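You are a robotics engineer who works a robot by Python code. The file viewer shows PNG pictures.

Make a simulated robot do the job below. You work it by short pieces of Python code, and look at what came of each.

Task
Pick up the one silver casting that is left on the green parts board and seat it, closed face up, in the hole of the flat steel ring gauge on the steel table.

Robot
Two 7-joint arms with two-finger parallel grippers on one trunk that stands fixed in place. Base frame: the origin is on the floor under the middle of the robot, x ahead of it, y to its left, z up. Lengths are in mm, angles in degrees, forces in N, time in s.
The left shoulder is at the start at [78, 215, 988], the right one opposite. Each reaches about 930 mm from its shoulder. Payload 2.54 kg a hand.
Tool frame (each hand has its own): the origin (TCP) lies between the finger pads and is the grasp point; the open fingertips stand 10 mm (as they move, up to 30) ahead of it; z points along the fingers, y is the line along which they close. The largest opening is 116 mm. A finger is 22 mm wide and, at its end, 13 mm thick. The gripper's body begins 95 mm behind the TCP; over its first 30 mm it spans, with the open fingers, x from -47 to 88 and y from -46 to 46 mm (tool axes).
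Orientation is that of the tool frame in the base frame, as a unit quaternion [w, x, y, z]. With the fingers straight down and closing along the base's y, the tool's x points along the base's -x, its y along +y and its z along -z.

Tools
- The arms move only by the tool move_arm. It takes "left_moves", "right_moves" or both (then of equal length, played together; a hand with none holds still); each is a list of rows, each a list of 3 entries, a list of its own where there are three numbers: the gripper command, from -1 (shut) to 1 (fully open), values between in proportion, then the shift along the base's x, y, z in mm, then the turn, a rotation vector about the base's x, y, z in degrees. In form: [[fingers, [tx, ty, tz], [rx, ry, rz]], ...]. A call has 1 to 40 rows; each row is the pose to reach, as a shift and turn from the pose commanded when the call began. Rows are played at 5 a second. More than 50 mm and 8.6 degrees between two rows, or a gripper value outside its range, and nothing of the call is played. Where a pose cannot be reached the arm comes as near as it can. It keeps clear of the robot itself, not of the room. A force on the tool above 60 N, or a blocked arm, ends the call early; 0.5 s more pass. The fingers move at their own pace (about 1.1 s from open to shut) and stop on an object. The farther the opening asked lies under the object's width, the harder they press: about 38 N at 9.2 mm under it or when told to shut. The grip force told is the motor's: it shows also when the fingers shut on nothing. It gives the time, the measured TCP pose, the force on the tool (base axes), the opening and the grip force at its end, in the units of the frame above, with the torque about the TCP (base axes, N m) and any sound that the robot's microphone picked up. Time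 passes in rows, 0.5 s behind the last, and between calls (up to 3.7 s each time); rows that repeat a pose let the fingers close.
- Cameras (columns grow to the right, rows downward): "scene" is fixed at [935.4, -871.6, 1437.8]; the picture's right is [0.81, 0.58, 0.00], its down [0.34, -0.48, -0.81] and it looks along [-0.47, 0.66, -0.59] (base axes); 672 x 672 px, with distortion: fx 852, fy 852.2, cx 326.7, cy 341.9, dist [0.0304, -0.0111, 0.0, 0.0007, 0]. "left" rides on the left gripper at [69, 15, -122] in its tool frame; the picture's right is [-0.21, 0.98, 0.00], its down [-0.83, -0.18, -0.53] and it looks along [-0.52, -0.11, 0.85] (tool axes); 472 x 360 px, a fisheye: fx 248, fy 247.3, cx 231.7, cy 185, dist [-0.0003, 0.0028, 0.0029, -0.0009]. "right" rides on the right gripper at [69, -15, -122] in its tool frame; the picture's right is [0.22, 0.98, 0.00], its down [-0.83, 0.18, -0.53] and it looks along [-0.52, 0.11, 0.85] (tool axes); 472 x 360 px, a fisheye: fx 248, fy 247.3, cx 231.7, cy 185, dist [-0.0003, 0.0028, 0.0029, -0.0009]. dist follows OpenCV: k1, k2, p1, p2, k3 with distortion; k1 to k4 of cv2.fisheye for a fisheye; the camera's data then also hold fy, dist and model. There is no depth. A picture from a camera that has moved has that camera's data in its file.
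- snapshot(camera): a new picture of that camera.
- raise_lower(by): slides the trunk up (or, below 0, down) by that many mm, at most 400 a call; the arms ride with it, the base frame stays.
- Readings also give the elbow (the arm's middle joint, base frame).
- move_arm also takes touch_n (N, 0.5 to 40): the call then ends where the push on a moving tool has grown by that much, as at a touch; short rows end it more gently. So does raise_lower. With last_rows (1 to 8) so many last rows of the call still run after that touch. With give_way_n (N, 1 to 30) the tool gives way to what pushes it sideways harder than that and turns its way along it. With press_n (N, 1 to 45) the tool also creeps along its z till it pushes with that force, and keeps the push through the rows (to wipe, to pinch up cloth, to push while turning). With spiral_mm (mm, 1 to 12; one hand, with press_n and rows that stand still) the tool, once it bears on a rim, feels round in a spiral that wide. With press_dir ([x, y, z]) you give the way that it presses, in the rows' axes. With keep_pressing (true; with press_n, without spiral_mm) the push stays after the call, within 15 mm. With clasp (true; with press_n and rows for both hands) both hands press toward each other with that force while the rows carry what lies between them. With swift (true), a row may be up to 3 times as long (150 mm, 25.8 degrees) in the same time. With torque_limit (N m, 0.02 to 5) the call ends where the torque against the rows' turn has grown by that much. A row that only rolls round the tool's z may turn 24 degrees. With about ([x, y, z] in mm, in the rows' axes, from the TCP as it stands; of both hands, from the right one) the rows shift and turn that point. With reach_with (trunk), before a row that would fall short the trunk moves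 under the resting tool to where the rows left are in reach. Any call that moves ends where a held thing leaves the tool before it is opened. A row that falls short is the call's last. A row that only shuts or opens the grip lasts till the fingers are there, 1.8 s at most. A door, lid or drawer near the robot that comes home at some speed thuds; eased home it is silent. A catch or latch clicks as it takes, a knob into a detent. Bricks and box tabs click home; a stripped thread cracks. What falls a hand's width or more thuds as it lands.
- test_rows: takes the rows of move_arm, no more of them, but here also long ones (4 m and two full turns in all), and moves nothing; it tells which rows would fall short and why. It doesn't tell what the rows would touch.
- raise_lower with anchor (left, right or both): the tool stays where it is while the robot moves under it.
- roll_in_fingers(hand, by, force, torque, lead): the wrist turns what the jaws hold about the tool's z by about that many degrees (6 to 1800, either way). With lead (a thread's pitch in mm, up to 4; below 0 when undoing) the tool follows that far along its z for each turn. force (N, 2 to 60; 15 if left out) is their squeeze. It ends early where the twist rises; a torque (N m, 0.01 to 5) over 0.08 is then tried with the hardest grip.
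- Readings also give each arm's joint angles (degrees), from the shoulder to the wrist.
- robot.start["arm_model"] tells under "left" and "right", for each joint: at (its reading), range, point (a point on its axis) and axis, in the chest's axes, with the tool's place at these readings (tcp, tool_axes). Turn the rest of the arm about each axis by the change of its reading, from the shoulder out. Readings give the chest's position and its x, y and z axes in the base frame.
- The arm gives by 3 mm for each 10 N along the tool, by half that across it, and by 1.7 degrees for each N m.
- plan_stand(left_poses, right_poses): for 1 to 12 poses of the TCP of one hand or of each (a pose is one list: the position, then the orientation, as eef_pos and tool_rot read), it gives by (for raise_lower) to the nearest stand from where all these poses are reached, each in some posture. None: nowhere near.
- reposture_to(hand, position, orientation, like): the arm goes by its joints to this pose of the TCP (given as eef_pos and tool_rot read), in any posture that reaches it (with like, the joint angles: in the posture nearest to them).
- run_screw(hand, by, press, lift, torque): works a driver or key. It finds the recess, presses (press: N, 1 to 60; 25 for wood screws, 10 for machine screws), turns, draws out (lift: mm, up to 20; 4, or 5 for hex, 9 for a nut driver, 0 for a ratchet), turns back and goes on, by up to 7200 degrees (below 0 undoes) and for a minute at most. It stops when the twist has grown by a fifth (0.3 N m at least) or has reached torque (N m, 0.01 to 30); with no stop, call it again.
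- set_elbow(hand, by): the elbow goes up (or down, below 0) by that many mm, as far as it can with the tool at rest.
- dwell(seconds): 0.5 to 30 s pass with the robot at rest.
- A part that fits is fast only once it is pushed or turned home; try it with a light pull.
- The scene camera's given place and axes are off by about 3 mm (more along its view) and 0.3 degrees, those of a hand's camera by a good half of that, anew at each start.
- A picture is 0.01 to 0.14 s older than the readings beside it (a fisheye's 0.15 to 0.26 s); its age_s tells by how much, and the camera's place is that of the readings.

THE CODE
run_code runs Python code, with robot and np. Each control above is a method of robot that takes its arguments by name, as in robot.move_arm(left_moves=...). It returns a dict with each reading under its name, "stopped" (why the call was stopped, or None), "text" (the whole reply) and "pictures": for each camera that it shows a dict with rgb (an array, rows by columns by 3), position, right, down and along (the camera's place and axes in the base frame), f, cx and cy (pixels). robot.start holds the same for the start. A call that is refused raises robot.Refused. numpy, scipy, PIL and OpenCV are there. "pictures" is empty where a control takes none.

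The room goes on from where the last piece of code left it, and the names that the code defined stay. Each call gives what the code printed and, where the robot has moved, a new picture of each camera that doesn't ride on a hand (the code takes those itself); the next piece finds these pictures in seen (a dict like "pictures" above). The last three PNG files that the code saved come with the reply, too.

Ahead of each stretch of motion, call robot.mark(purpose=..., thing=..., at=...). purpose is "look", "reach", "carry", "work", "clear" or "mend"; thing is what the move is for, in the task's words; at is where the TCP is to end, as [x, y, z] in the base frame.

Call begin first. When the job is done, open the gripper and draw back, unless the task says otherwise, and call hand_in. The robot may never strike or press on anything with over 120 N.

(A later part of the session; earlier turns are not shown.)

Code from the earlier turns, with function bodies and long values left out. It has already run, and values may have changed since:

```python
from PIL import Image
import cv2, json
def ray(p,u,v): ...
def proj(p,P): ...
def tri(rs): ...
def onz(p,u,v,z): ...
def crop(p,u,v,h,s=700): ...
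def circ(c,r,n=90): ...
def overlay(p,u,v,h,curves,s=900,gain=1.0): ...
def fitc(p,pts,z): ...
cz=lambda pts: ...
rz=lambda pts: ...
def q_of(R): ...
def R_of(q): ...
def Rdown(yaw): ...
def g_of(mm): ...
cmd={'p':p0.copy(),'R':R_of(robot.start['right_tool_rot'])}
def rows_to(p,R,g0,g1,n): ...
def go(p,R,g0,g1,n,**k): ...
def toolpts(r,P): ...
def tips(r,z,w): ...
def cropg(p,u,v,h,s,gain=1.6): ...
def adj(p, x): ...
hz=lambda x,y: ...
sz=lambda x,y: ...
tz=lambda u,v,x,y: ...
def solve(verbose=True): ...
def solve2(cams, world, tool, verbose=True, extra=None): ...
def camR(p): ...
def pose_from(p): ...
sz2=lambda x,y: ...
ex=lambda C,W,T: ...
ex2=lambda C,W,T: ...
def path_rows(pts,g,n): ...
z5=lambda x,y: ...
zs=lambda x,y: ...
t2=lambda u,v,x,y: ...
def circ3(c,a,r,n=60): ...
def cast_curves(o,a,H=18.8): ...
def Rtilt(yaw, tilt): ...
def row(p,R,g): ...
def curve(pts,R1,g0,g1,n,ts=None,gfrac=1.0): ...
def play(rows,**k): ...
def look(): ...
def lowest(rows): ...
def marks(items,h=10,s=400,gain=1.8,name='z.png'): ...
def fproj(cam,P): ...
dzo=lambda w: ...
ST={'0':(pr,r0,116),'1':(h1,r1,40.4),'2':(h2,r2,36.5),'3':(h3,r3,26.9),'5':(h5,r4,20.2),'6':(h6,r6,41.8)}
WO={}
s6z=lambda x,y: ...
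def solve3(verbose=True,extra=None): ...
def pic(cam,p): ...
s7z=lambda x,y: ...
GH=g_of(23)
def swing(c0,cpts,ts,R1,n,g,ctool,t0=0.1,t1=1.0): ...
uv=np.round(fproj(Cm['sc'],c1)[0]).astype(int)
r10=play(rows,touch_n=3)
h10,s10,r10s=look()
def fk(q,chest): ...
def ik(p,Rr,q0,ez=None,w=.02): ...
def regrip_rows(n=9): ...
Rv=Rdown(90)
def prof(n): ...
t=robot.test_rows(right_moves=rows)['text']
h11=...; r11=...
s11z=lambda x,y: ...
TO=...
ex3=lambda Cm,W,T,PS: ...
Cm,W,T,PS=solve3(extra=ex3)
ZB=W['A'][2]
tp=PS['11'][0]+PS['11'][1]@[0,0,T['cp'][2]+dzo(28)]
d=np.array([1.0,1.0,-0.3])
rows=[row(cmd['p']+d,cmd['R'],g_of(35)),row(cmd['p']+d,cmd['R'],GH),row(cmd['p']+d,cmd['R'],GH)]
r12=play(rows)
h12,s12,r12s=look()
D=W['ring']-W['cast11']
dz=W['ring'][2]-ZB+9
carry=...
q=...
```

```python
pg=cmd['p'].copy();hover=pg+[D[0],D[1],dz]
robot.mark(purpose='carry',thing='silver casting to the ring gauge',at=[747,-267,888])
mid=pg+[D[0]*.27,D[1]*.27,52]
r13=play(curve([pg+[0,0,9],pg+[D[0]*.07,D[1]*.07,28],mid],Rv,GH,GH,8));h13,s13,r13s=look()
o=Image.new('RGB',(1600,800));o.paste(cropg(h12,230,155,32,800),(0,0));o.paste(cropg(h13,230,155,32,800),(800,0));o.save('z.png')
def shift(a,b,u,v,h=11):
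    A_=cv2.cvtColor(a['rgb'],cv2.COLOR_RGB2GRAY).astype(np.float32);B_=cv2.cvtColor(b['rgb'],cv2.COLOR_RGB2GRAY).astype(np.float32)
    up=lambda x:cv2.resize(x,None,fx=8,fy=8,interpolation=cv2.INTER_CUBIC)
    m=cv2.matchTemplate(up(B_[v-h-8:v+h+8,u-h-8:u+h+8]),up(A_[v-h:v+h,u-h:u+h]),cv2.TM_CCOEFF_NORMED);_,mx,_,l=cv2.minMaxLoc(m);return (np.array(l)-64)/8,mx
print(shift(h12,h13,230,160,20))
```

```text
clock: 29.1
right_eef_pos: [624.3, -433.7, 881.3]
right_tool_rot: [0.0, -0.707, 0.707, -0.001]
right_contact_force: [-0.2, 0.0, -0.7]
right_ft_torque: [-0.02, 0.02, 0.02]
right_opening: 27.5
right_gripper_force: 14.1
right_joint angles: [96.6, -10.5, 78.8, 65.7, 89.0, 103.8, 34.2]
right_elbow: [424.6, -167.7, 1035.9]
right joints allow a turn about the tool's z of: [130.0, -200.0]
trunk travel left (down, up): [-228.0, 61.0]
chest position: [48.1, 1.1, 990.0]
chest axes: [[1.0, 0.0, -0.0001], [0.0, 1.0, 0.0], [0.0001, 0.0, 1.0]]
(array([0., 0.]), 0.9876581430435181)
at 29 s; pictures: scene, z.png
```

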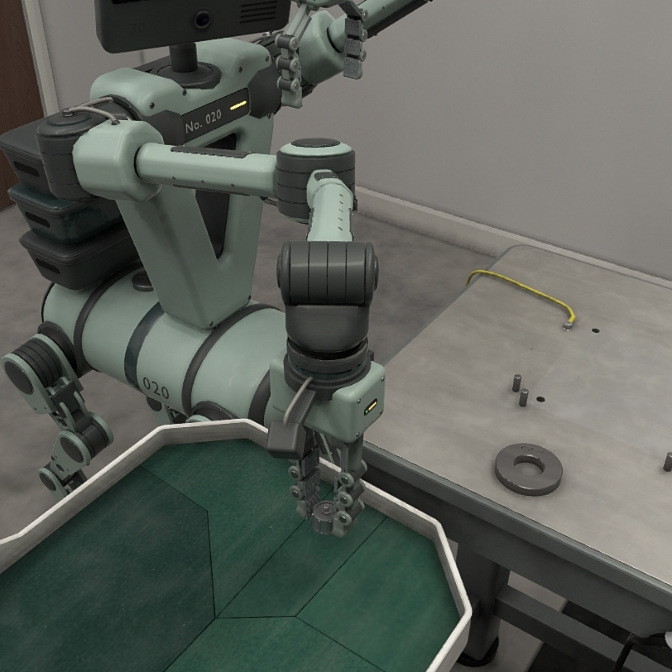

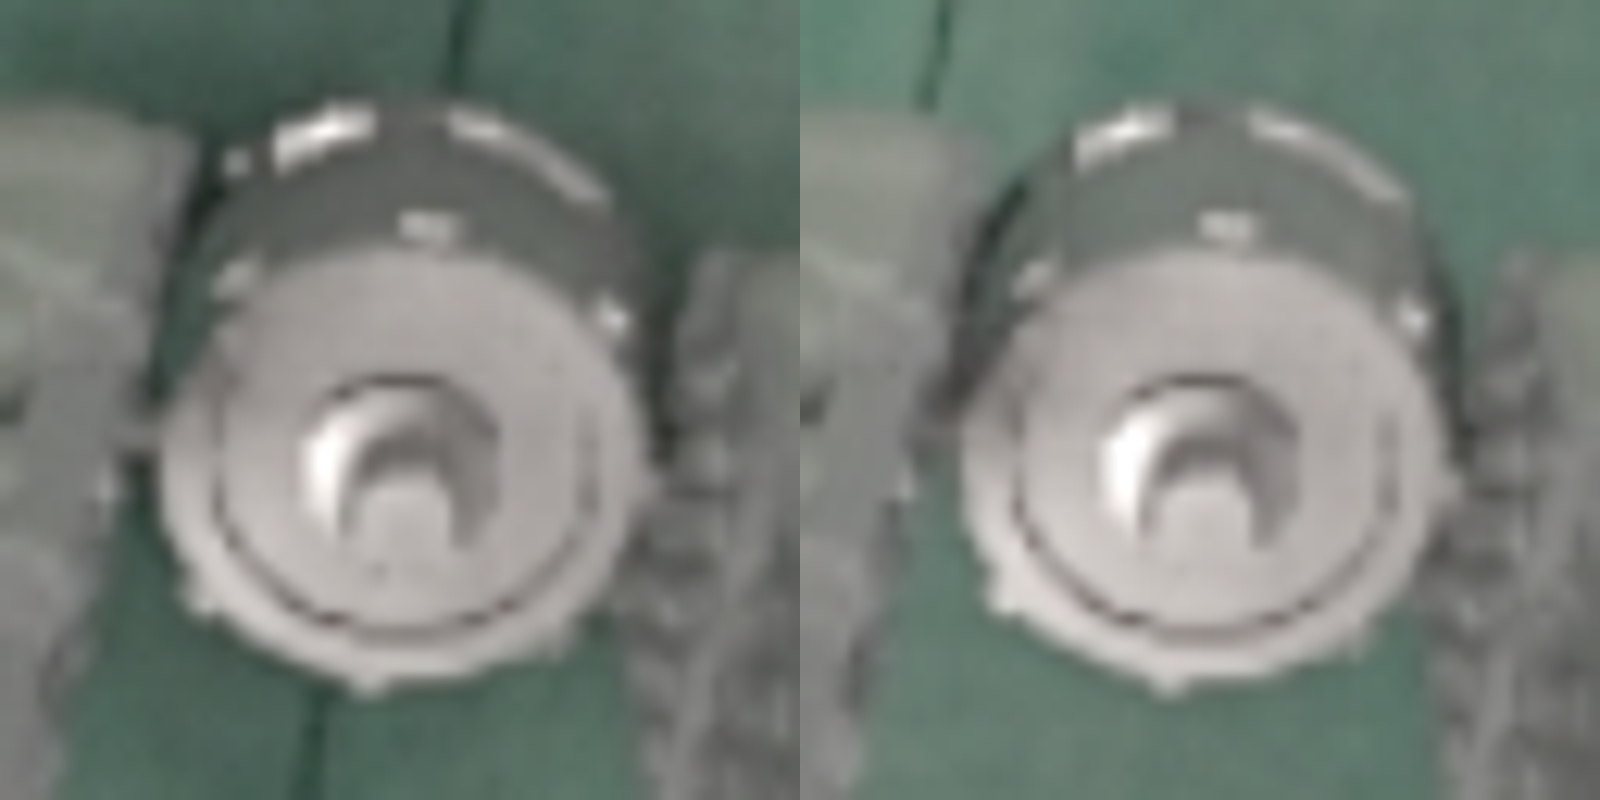

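```python
hover=pg+[D[0],D[1],dz-1]
rows=curve([pg+[D[0]*.55,D[1]*.55,84],pg+[D[0]*.88,D[1]*.88,85],hover],Rv,GH,GH,11)
print(np.array([cmd['p']+r[1] for r in rows]).round(0))
robot.mark(purpose='carry',thing='silver casting to the ring gauge',at=[747,-267,888])
r14=play(rows);h14,s14,r14s=look();print(cmd['p'],r14s['right_eef_pos']);print(shift(h12,h14,230,160,14))
cropg(h14,232,150,75,1350,1.3).save('r.png');cropg(s14,530,450,50,1200,1.3).save('s.png')
```

```text
[[ 628. -427.  885.]
 [ 638. -413.  895.]
 [ 651. -395.  905.]
 [ 665. -377.  912.]
 [ 678. -358.  913.]
 [ 693. -339.  913.]
 [ 707. -319.  914.]
 [ 721. -300.  914.]
 [ 735. -281.  911.]
 [ 743. -270.  904.]
 [ 746. -265.  901.]]
clock: 31.7
right_eef_pos: [744.9, -267.0, 901.6]
right_tool_rot: [0.001, -0.706, 0.708, -0.001]
right_contact_force: [0.5, -0.2, -0.4]
right_ft_torque: [-0.01, 0.02, 0.0]
right_opening: 27.5
right_gripper_force: 14.7
right_joint angles: [100.9, -6.5, 82.3, 22.1, 94.1, 103.3, 74.1]
right_elbow: [421.3, -194.5, 1060.6]
right joints allow a turn about the tool's z of: [90.0, -240.0]
trunk travel left (down, up): [-228.0, 61.0]
chest position: [48.1, 1.1, 990.0]
chest axes: [[1.0, 0.0, 0.0], [0.0, 1.0, -0.0001], [0.0, 0.0001, 1.0]]
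[ 746.37 -265.07  900.79] [ 745.44 -266.87  900.62]
(array([0., 0.]), 0.9244369268417358)
at 32 s; pictures: scene, r.png, s.png
```

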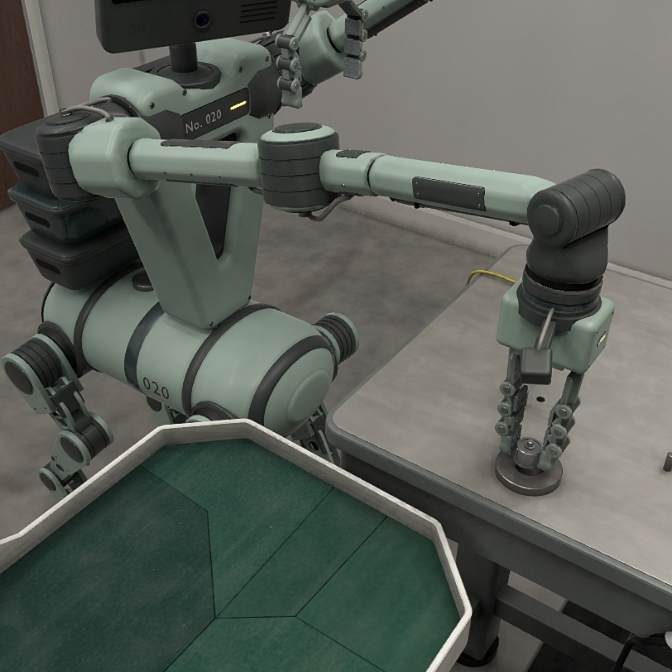

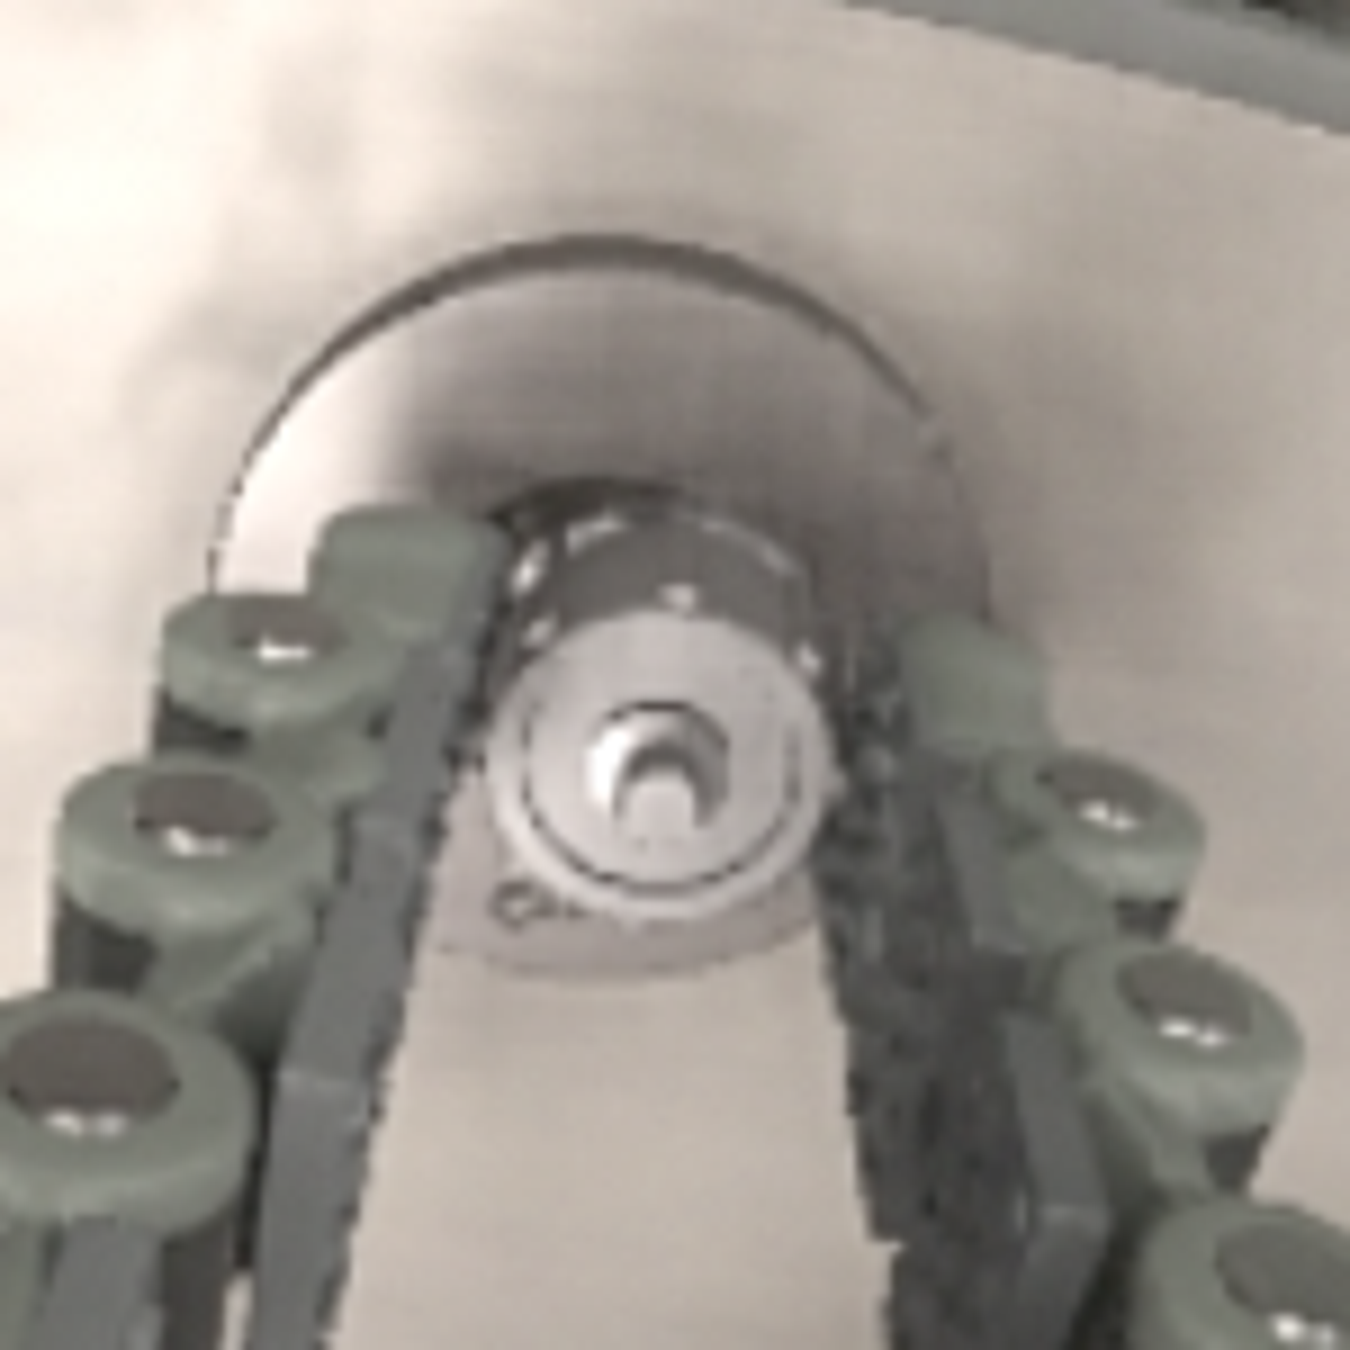

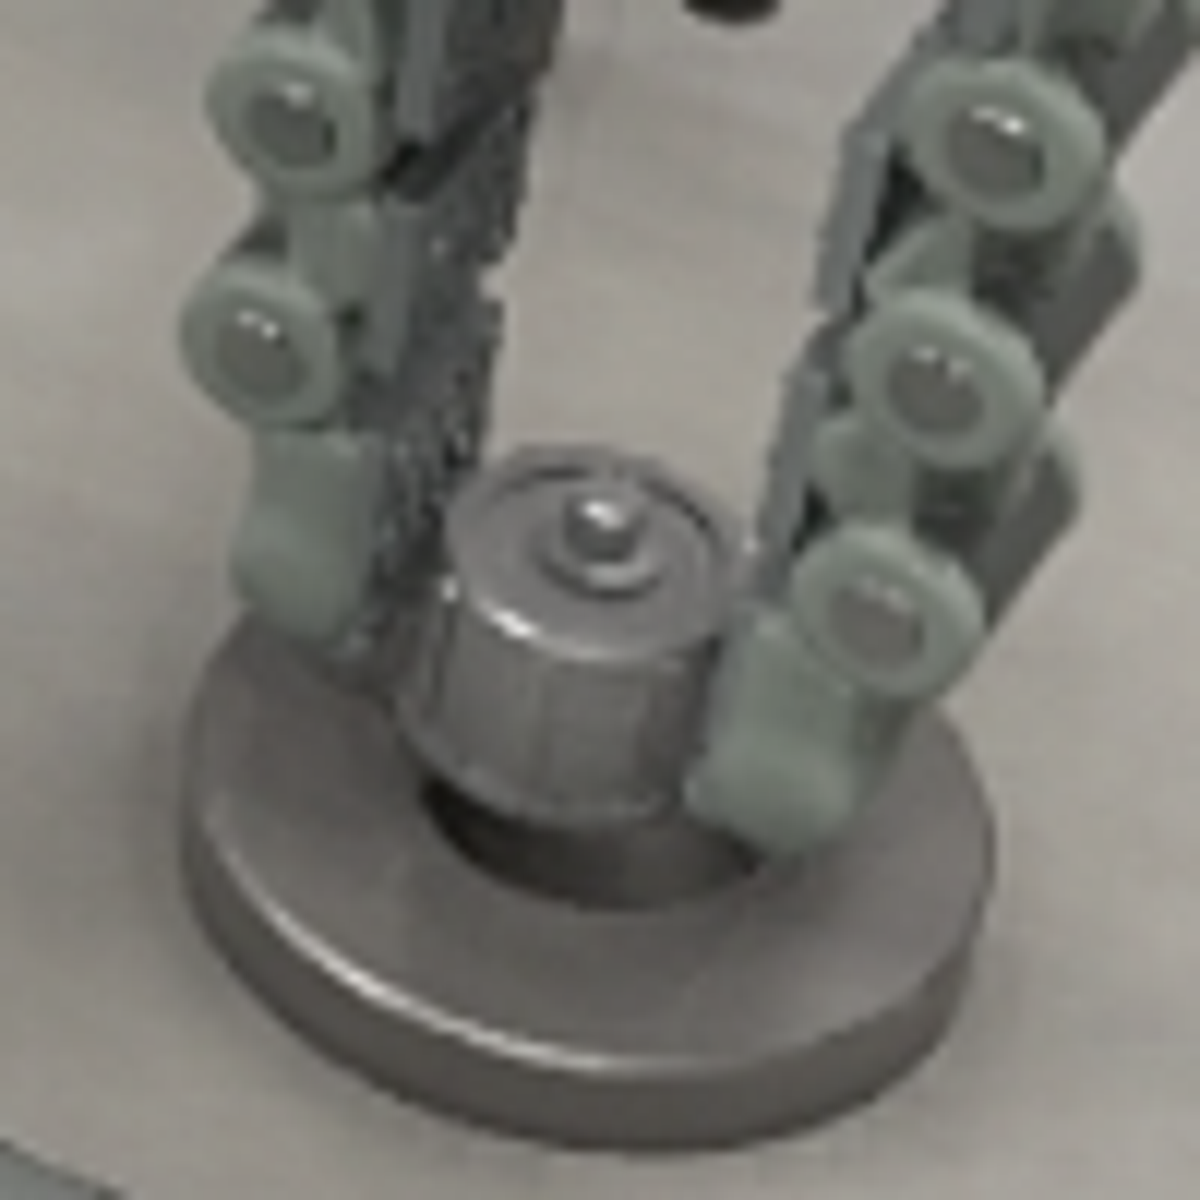

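```python
h14z=lambda x,y:(157+x/9-.5,75+y/9-.5);s14z=lambda x,y:(480+x/12-.5,400+y/12-.5)
ST['14']=(h14,r14,27.4)
ringpts=[h14z(*p) for p in [(222,570),(242,490),(302,397),(400,318),(500,280),(600,266),(700,277),(800,318),(880,382),(935,450),(975,530),(990,600),(440,948),(520,970),(600,977),(700,967),(810,925)]]
toppts=[h14z(*p) for p in [(487,765),(515,680),(580,625),(665,610),(750,632),(812,690),(835,770),(808,850),(740,902),(660,918),(575,897),(510,843)]]
h14c=adj(h14,np.array([.13,.7,.9,-.27,.1,.05]))
xr,e=fitc(h14c,ringpts,858.3);print('ring',xr,e);xc,e=fitc(h14c,toppts,885);print('top',xc,e)
WO['ring'].append(('14',proj(h14c,[xr[0],xr[1],858.3])[0]))
stop=[s14z(*p) for p in [(447,535),(470,480),(540,450),(610,452),(690,485),(740,540),(738,605),(690,648),(610,660),(530,635),(470,590)]]
scc=pic(Cm['sc'],s14);xs,e=fitc(scc,stop,885);print('top scene',xs,e)
WO['cast14']=[('14',proj(h14c,[xc[0],xc[1],885])[0]),('sc',proj(scc,[xs[0],xs[1],885])[0])]
TO+=[('rv1','sc','14',1,1,s14z(257,350)),('rv2','sc','14',1,1,s14z(290,122)),('rv1','sc','14',1,-1,s14z(879,622)),('rv2','sc','14',1,-1,s14z(938,390)),('rv3','sc','14',1,-1,s14z(996,152)),
 ('rv1','14','14',1,-1,hz(394,448)),('rv1','14','14',1,1,hz(946,558)),('rv2','14','14',1,-1,hz(342,573)),('rv2','14','14',1,1,hz(1000,697)),('rv3','14','14',1,-1,hz(268,743)),('rv3','14','14',1,1,hz(1073,883))]
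print(proj(h14c,W['hole1']),proj(h14c,W['hole2']))
Image.fromarray(h14['rgb']).resize((1416,1080),Image.BICUBIC).save('r.png')
Cm,W,T,PS=solve3(extra=ex3)
print('ring-cast',W['ring']-W['cast14'],'cast in tool',PS['14'][1].T@(W['cast14']-PS['14'][0]))
cv=[(circ(W['ring'],31.6),'red'),(circ(W['ring'],14.8),'red'),(circ(W['ring']-[0,0,8.5],32),'blue'),(circ(W['cast14'],12.1),'yellow'),(circ(W['cast14']-[0,0,18.3],14.1),'cyan')]
o=Image.new('RGB',(1800,900));o.paste(overlay(pic(Cm['14'],h14),226,142,50,cv,900,1.3),(0,0));o.paste(overlay(pic(Cm['sc'],s14),529,462,40,cv,900,1.3),(900,0));o.save('z.png')
```

```text
ring [ 749.89 -264.3    31.26] 0.33982967442927503
top [ 745.58 -267.72   11.98] 0.1422107306190714
top scene [ 744.95 -269.55   11.97] 0.5122616924096874
[[240.09 248.38]] [[214.44 317.82]]
rms 0.79 [('p27', 3.3), ('p62', -1.9), ('B/7', 2.5), ('C/1', 1.8), ('C/6', -2.1), ('ring/sc', 5.6), ('rv3/sc/1', 1.9), ('cp/1/1', -2.6), ('rv1/3/3', 1.9), ('cp/6/6', -3.0), ('cp/6/6', 2.0), ('cp/11/11', -1.9)]
[[-0.87  0.15 -2.24  0.32  0.24 -0.1 ]
 [ 0.09  0.69  1.09 -0.26  0.13  0.05]
 [ 0.07  0.5   0.09 -0.13 -0.   -0.08]]
0 tcp [ 348.51 -448.88 1121.22] minus reading [0.21 0.32 0.02] [ 0.01 -0.06  0.23]
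1 tcp [ 547.9  -556.11  864.5 ] minus reading [-0.6   0.19  0.1 ] [ 0.87  0.3  -0.2 ]
2 tcp [ 549.34 -559.3   836.15] minus reading [ 0.64 -0.3   0.35] [0.07 0.17 0.1 ]
3 tcp [ 549.65 -555.27  833.86] minus reading [-0.75  1.23  0.56] [-0.05 -0.01 -0.04]
5 tcp [ 624.73 -443.46  922.51] minus reading [1.63 0.04 0.01] [-0.36  0.08 -0.12]
6 tcp [ 560.68 -474.27  847.86] minus reading [ 0.78 -0.47  0.16] [-0.06 -0.16  0.35]
7 tcp [ 574.57 -469.25  825.63] minus reading [-0.63  0.15  0.43] [ 0.08  0.11 -0.  ]
11 tcp [ 578.67 -496.73  829.4 ] minus reading [-0.23  1.27 -1.7 ] [-0.11  0.15 -0.1 ]
10 tcp [ 579.66 -479.66  824.14] minus reading [0.26 0.84 1.54] [-0.2  -0.35 -0.01]
14 tcp [ 744.41 -267.42  901.27] minus reading [-0.49 -0.42 -0.33] [-0.16  0.3   0.03]
{'cast': [549.8, -556.6, 813.0], 'A': [581.1, -542.9, 794.5], 'B': [638.1, -500.3, 794.6], 'C': [489.4, -451.5, 794.4], 'hole1': [711.3, -155.5, 849.8], 'hole2': [711.1, 4.1, 849.8], 'ring': [748.3, -264.4, 857.2], 'cast3': [550.0, -556.5, 813.0], 'boss': [579.9, -464.7, 809.0], 'open': [601.8, -456.7, 808.6], 'cast11': [579.8, -495.8, 813.0], 'cast10': [579.3, -495.2, 813.3], 'cast14': [744.1, -266.6, 882.2]}
{'rv1': [11.9, 12.6, 2.2], 'rv2': [11.7, 13.1, -21.8], 'rv3': [12.1, 13.7, -45.9], 'cp': [10.6, 0.3, 28.6]}
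ring-cast [  4.15   2.18 -24.92] cast in tool [-0.86  0.24 19.11]
at 32 s; pictures: r.png, z.png
```

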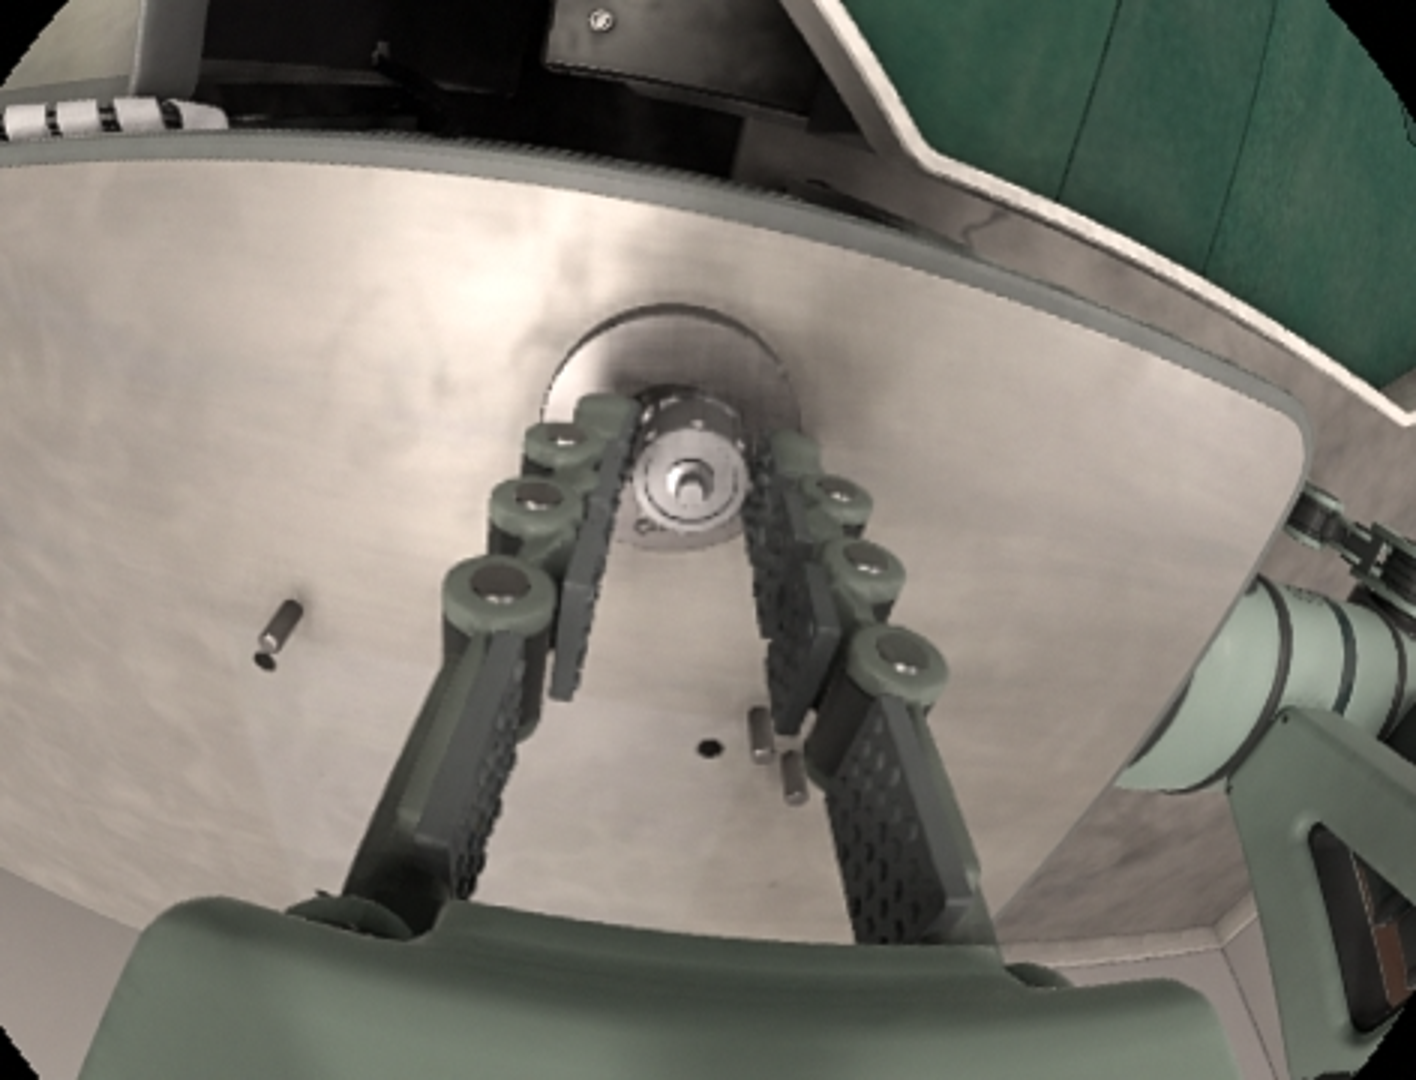

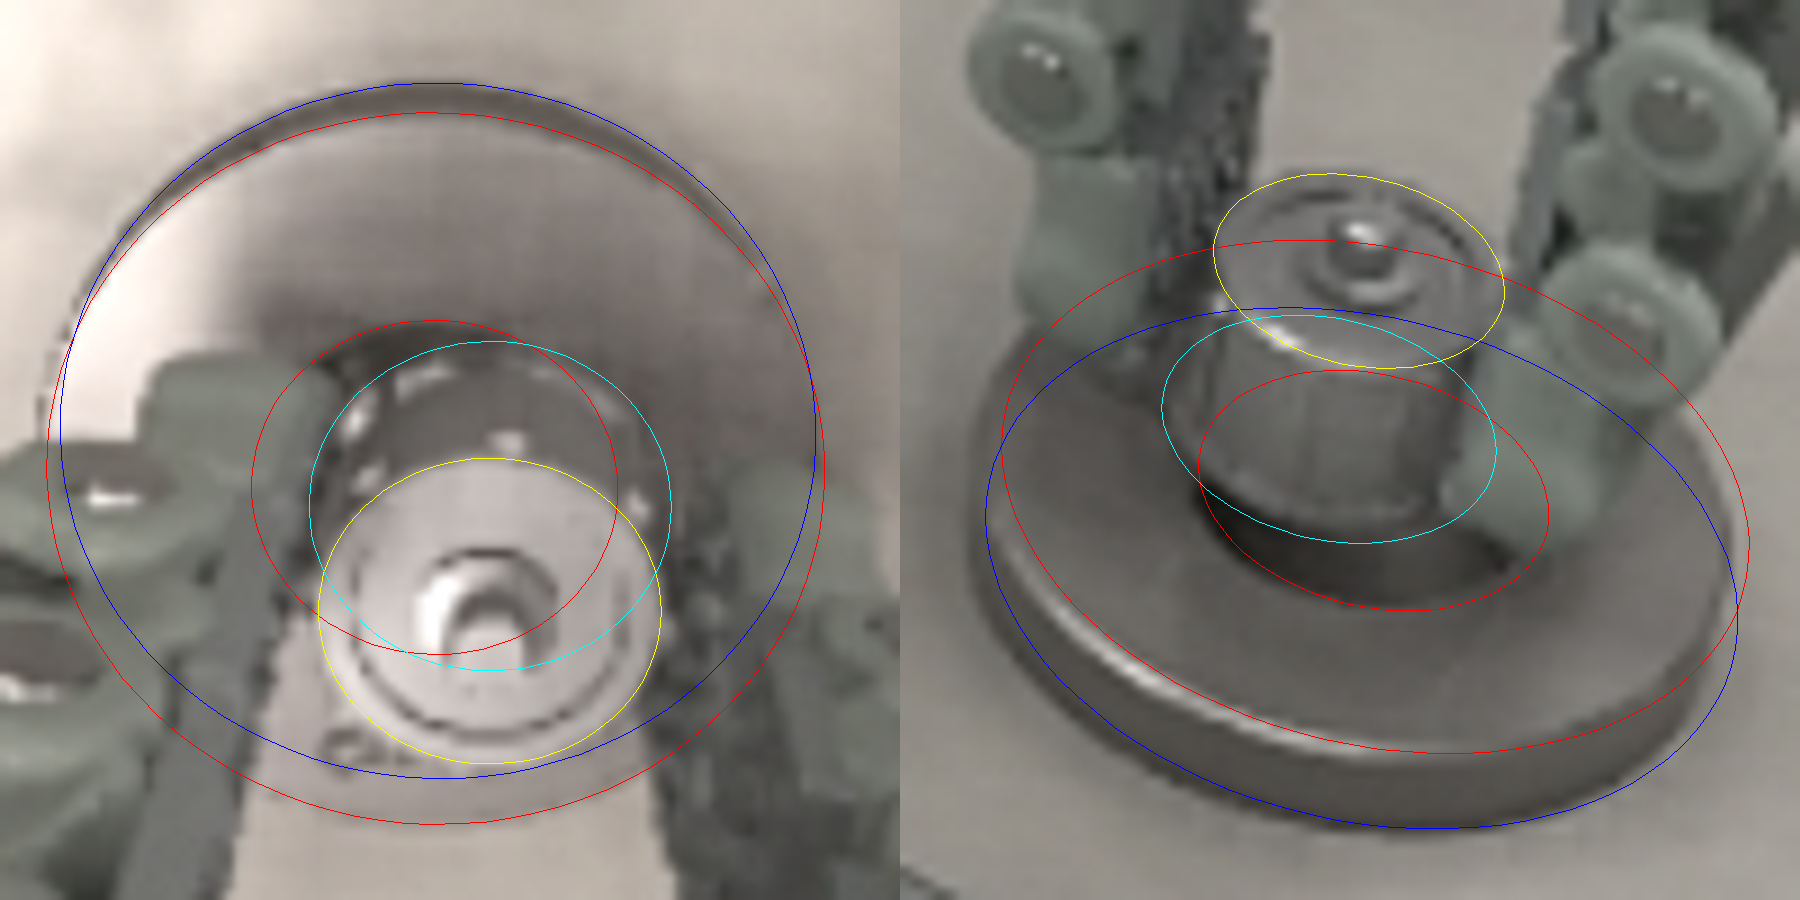

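```python
h15,s15,r15s=look();print(h14['age_s'],h15['age_s'],s15['age_s'],h14['position'],h15['position'])
print('hole1 shift',shift(h14,h15,236,249,7),'ring edge',shift(h14,h15,215,110,14),'scene casting',shift(s14,s15,529,447,12))
cropg(h15,232,150,75,1350,1.3).save('r.png');cropg(s15,530,450,50,1200,1.3).save('s.png')
```

```text
0.254 0.254 0.088 [ 759.9 -336.3 1022.9] [ 759.9 -336.3 1022.9]
hole1 shift (array([0., 0.]), 0.9997445344924927) ring edge (array([0., 0.]), 0.9994770288467407) scene casting (array([0., 0.]), 0.9980592727661133)
at 32 s; pictures: r.png, s.png
```

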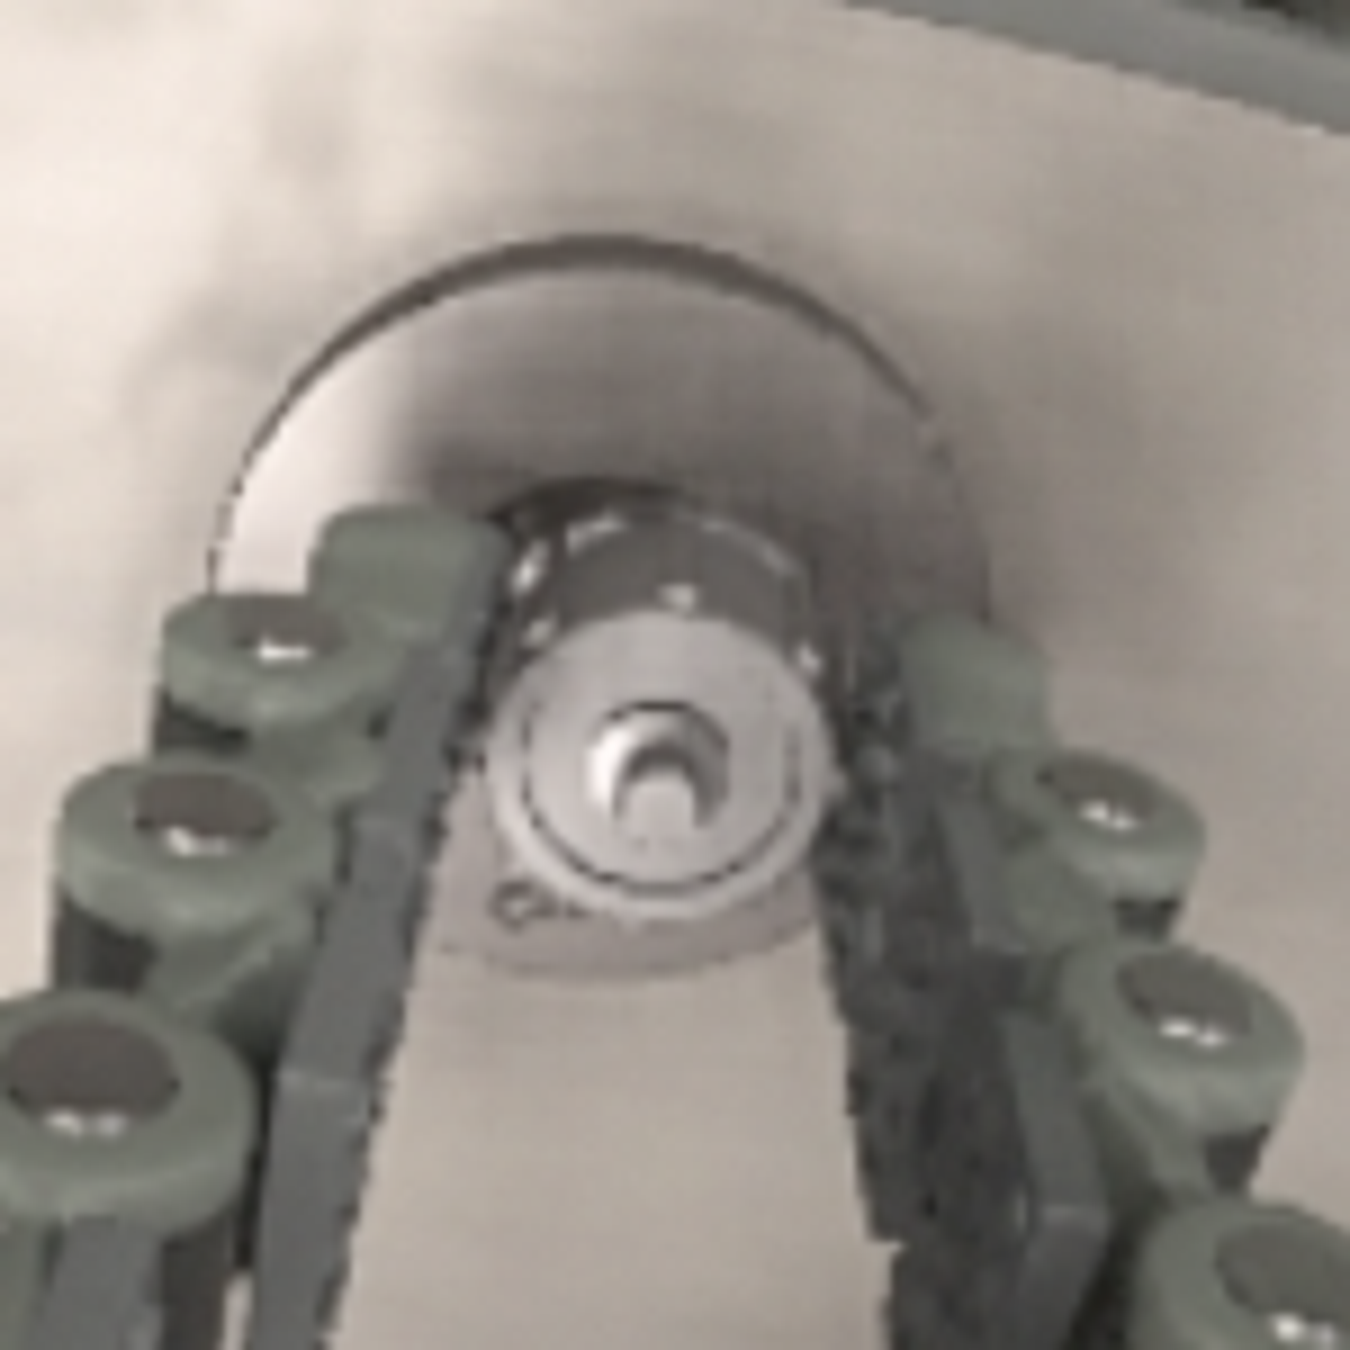

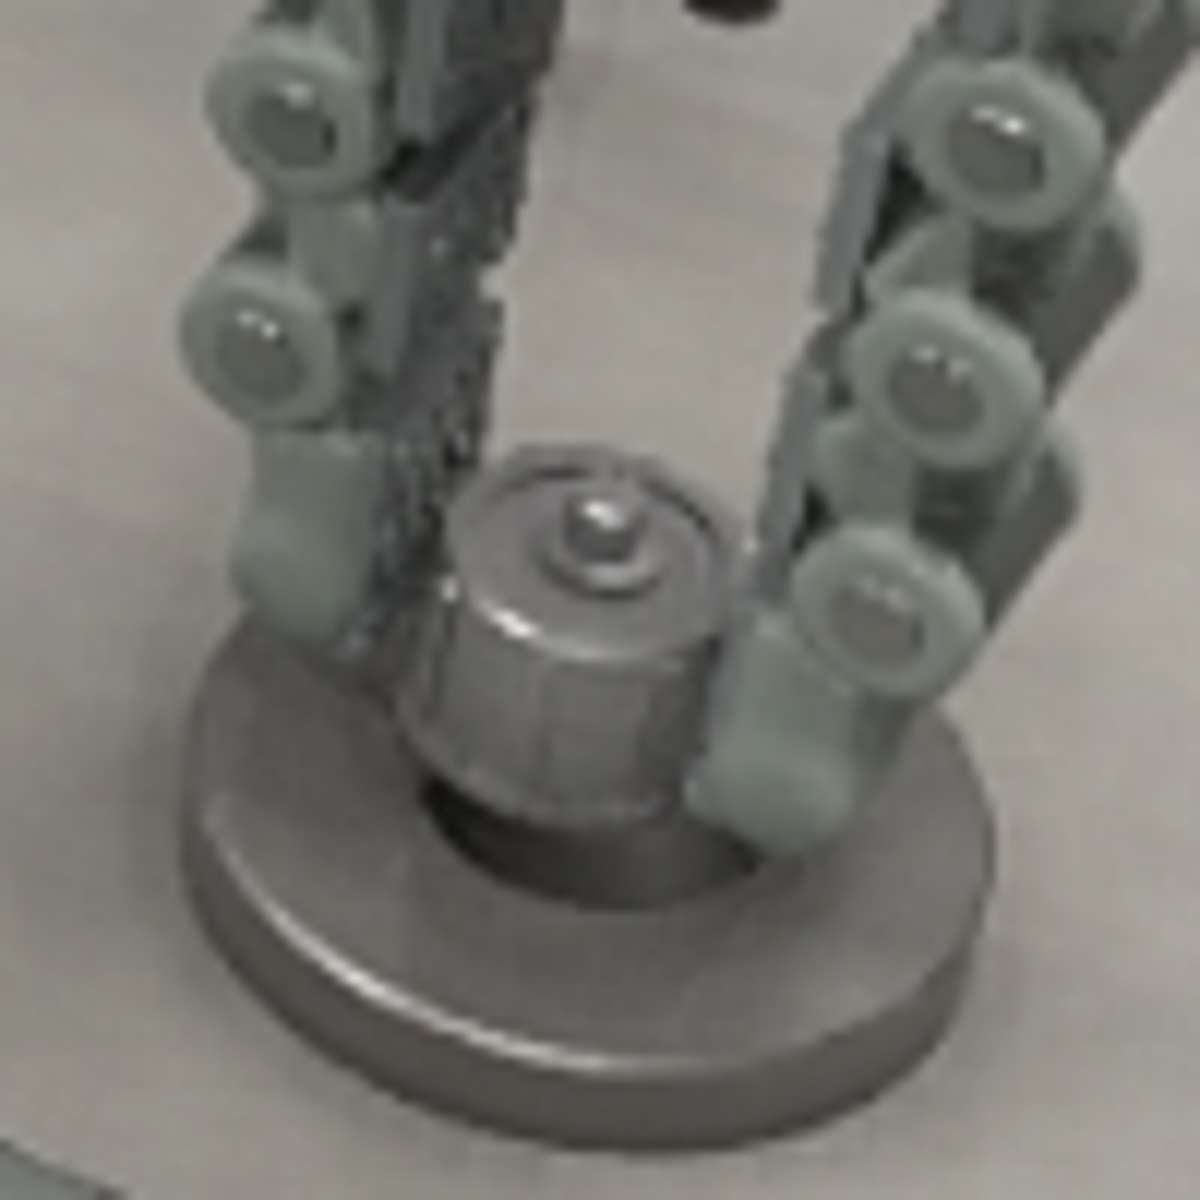

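```python
r16=robot.dwell(seconds=0.5);print('\n'.join(l for l in r16['text'].split('\n') if not l.startswith('left')))
h16,s16,r16s=look();print(r16s['right_eef_pos'])
print('hole1 shift',shift(h14,h16,236,249,7),'ring edge',shift(h14,h16,215,110,14),'scene casting',shift(s14,s16,529,447,12))
cropg(h16,232,150,75,1350,1.3).save('r.png');cropg(s16,530,450,50,1200,1.3).save('s.png')
```

```text
clock: 32.2
right_eef_pos: [744.9, -267.3, 901.5]
right_tool_rot: [0.001, -0.707, 0.707, -0.001]
right_contact_force: [0.1, 0.5, 0.6]
right_mean force: [0.33, -0.25, -0.33]
right_ft_torque: [-0.06, -0.01, 0.0]
right_opening: 27.5
right_gripper_force: 14.6
right_joint angles: [100.9, -6.5, 82.3, 22.2, 94.1, 103.3, 74.0]
right_elbow: [421.3, -194.5, 1060.6]
trunk travel left (down, up): [-228.0, 61.0]
chest position: [48.1, 1.1, 990.0]
chest axes: [[1.0, 0.0, 0.0], [0.0, 1.0, 0.0], [0.0, 0.0, 1.0]]
[ 745.46 -267.18  900.61]
hole1 shift (array([ 2.5 , -0.25]), 0.9947435259819031) ring edge (array([ 2.62, -2.25]), 0.9785925149917603) scene casting (array([-0.12,  0.25]), 0.9741364121437073)
at 32 s; pictures: scene, r.png, s.png
```

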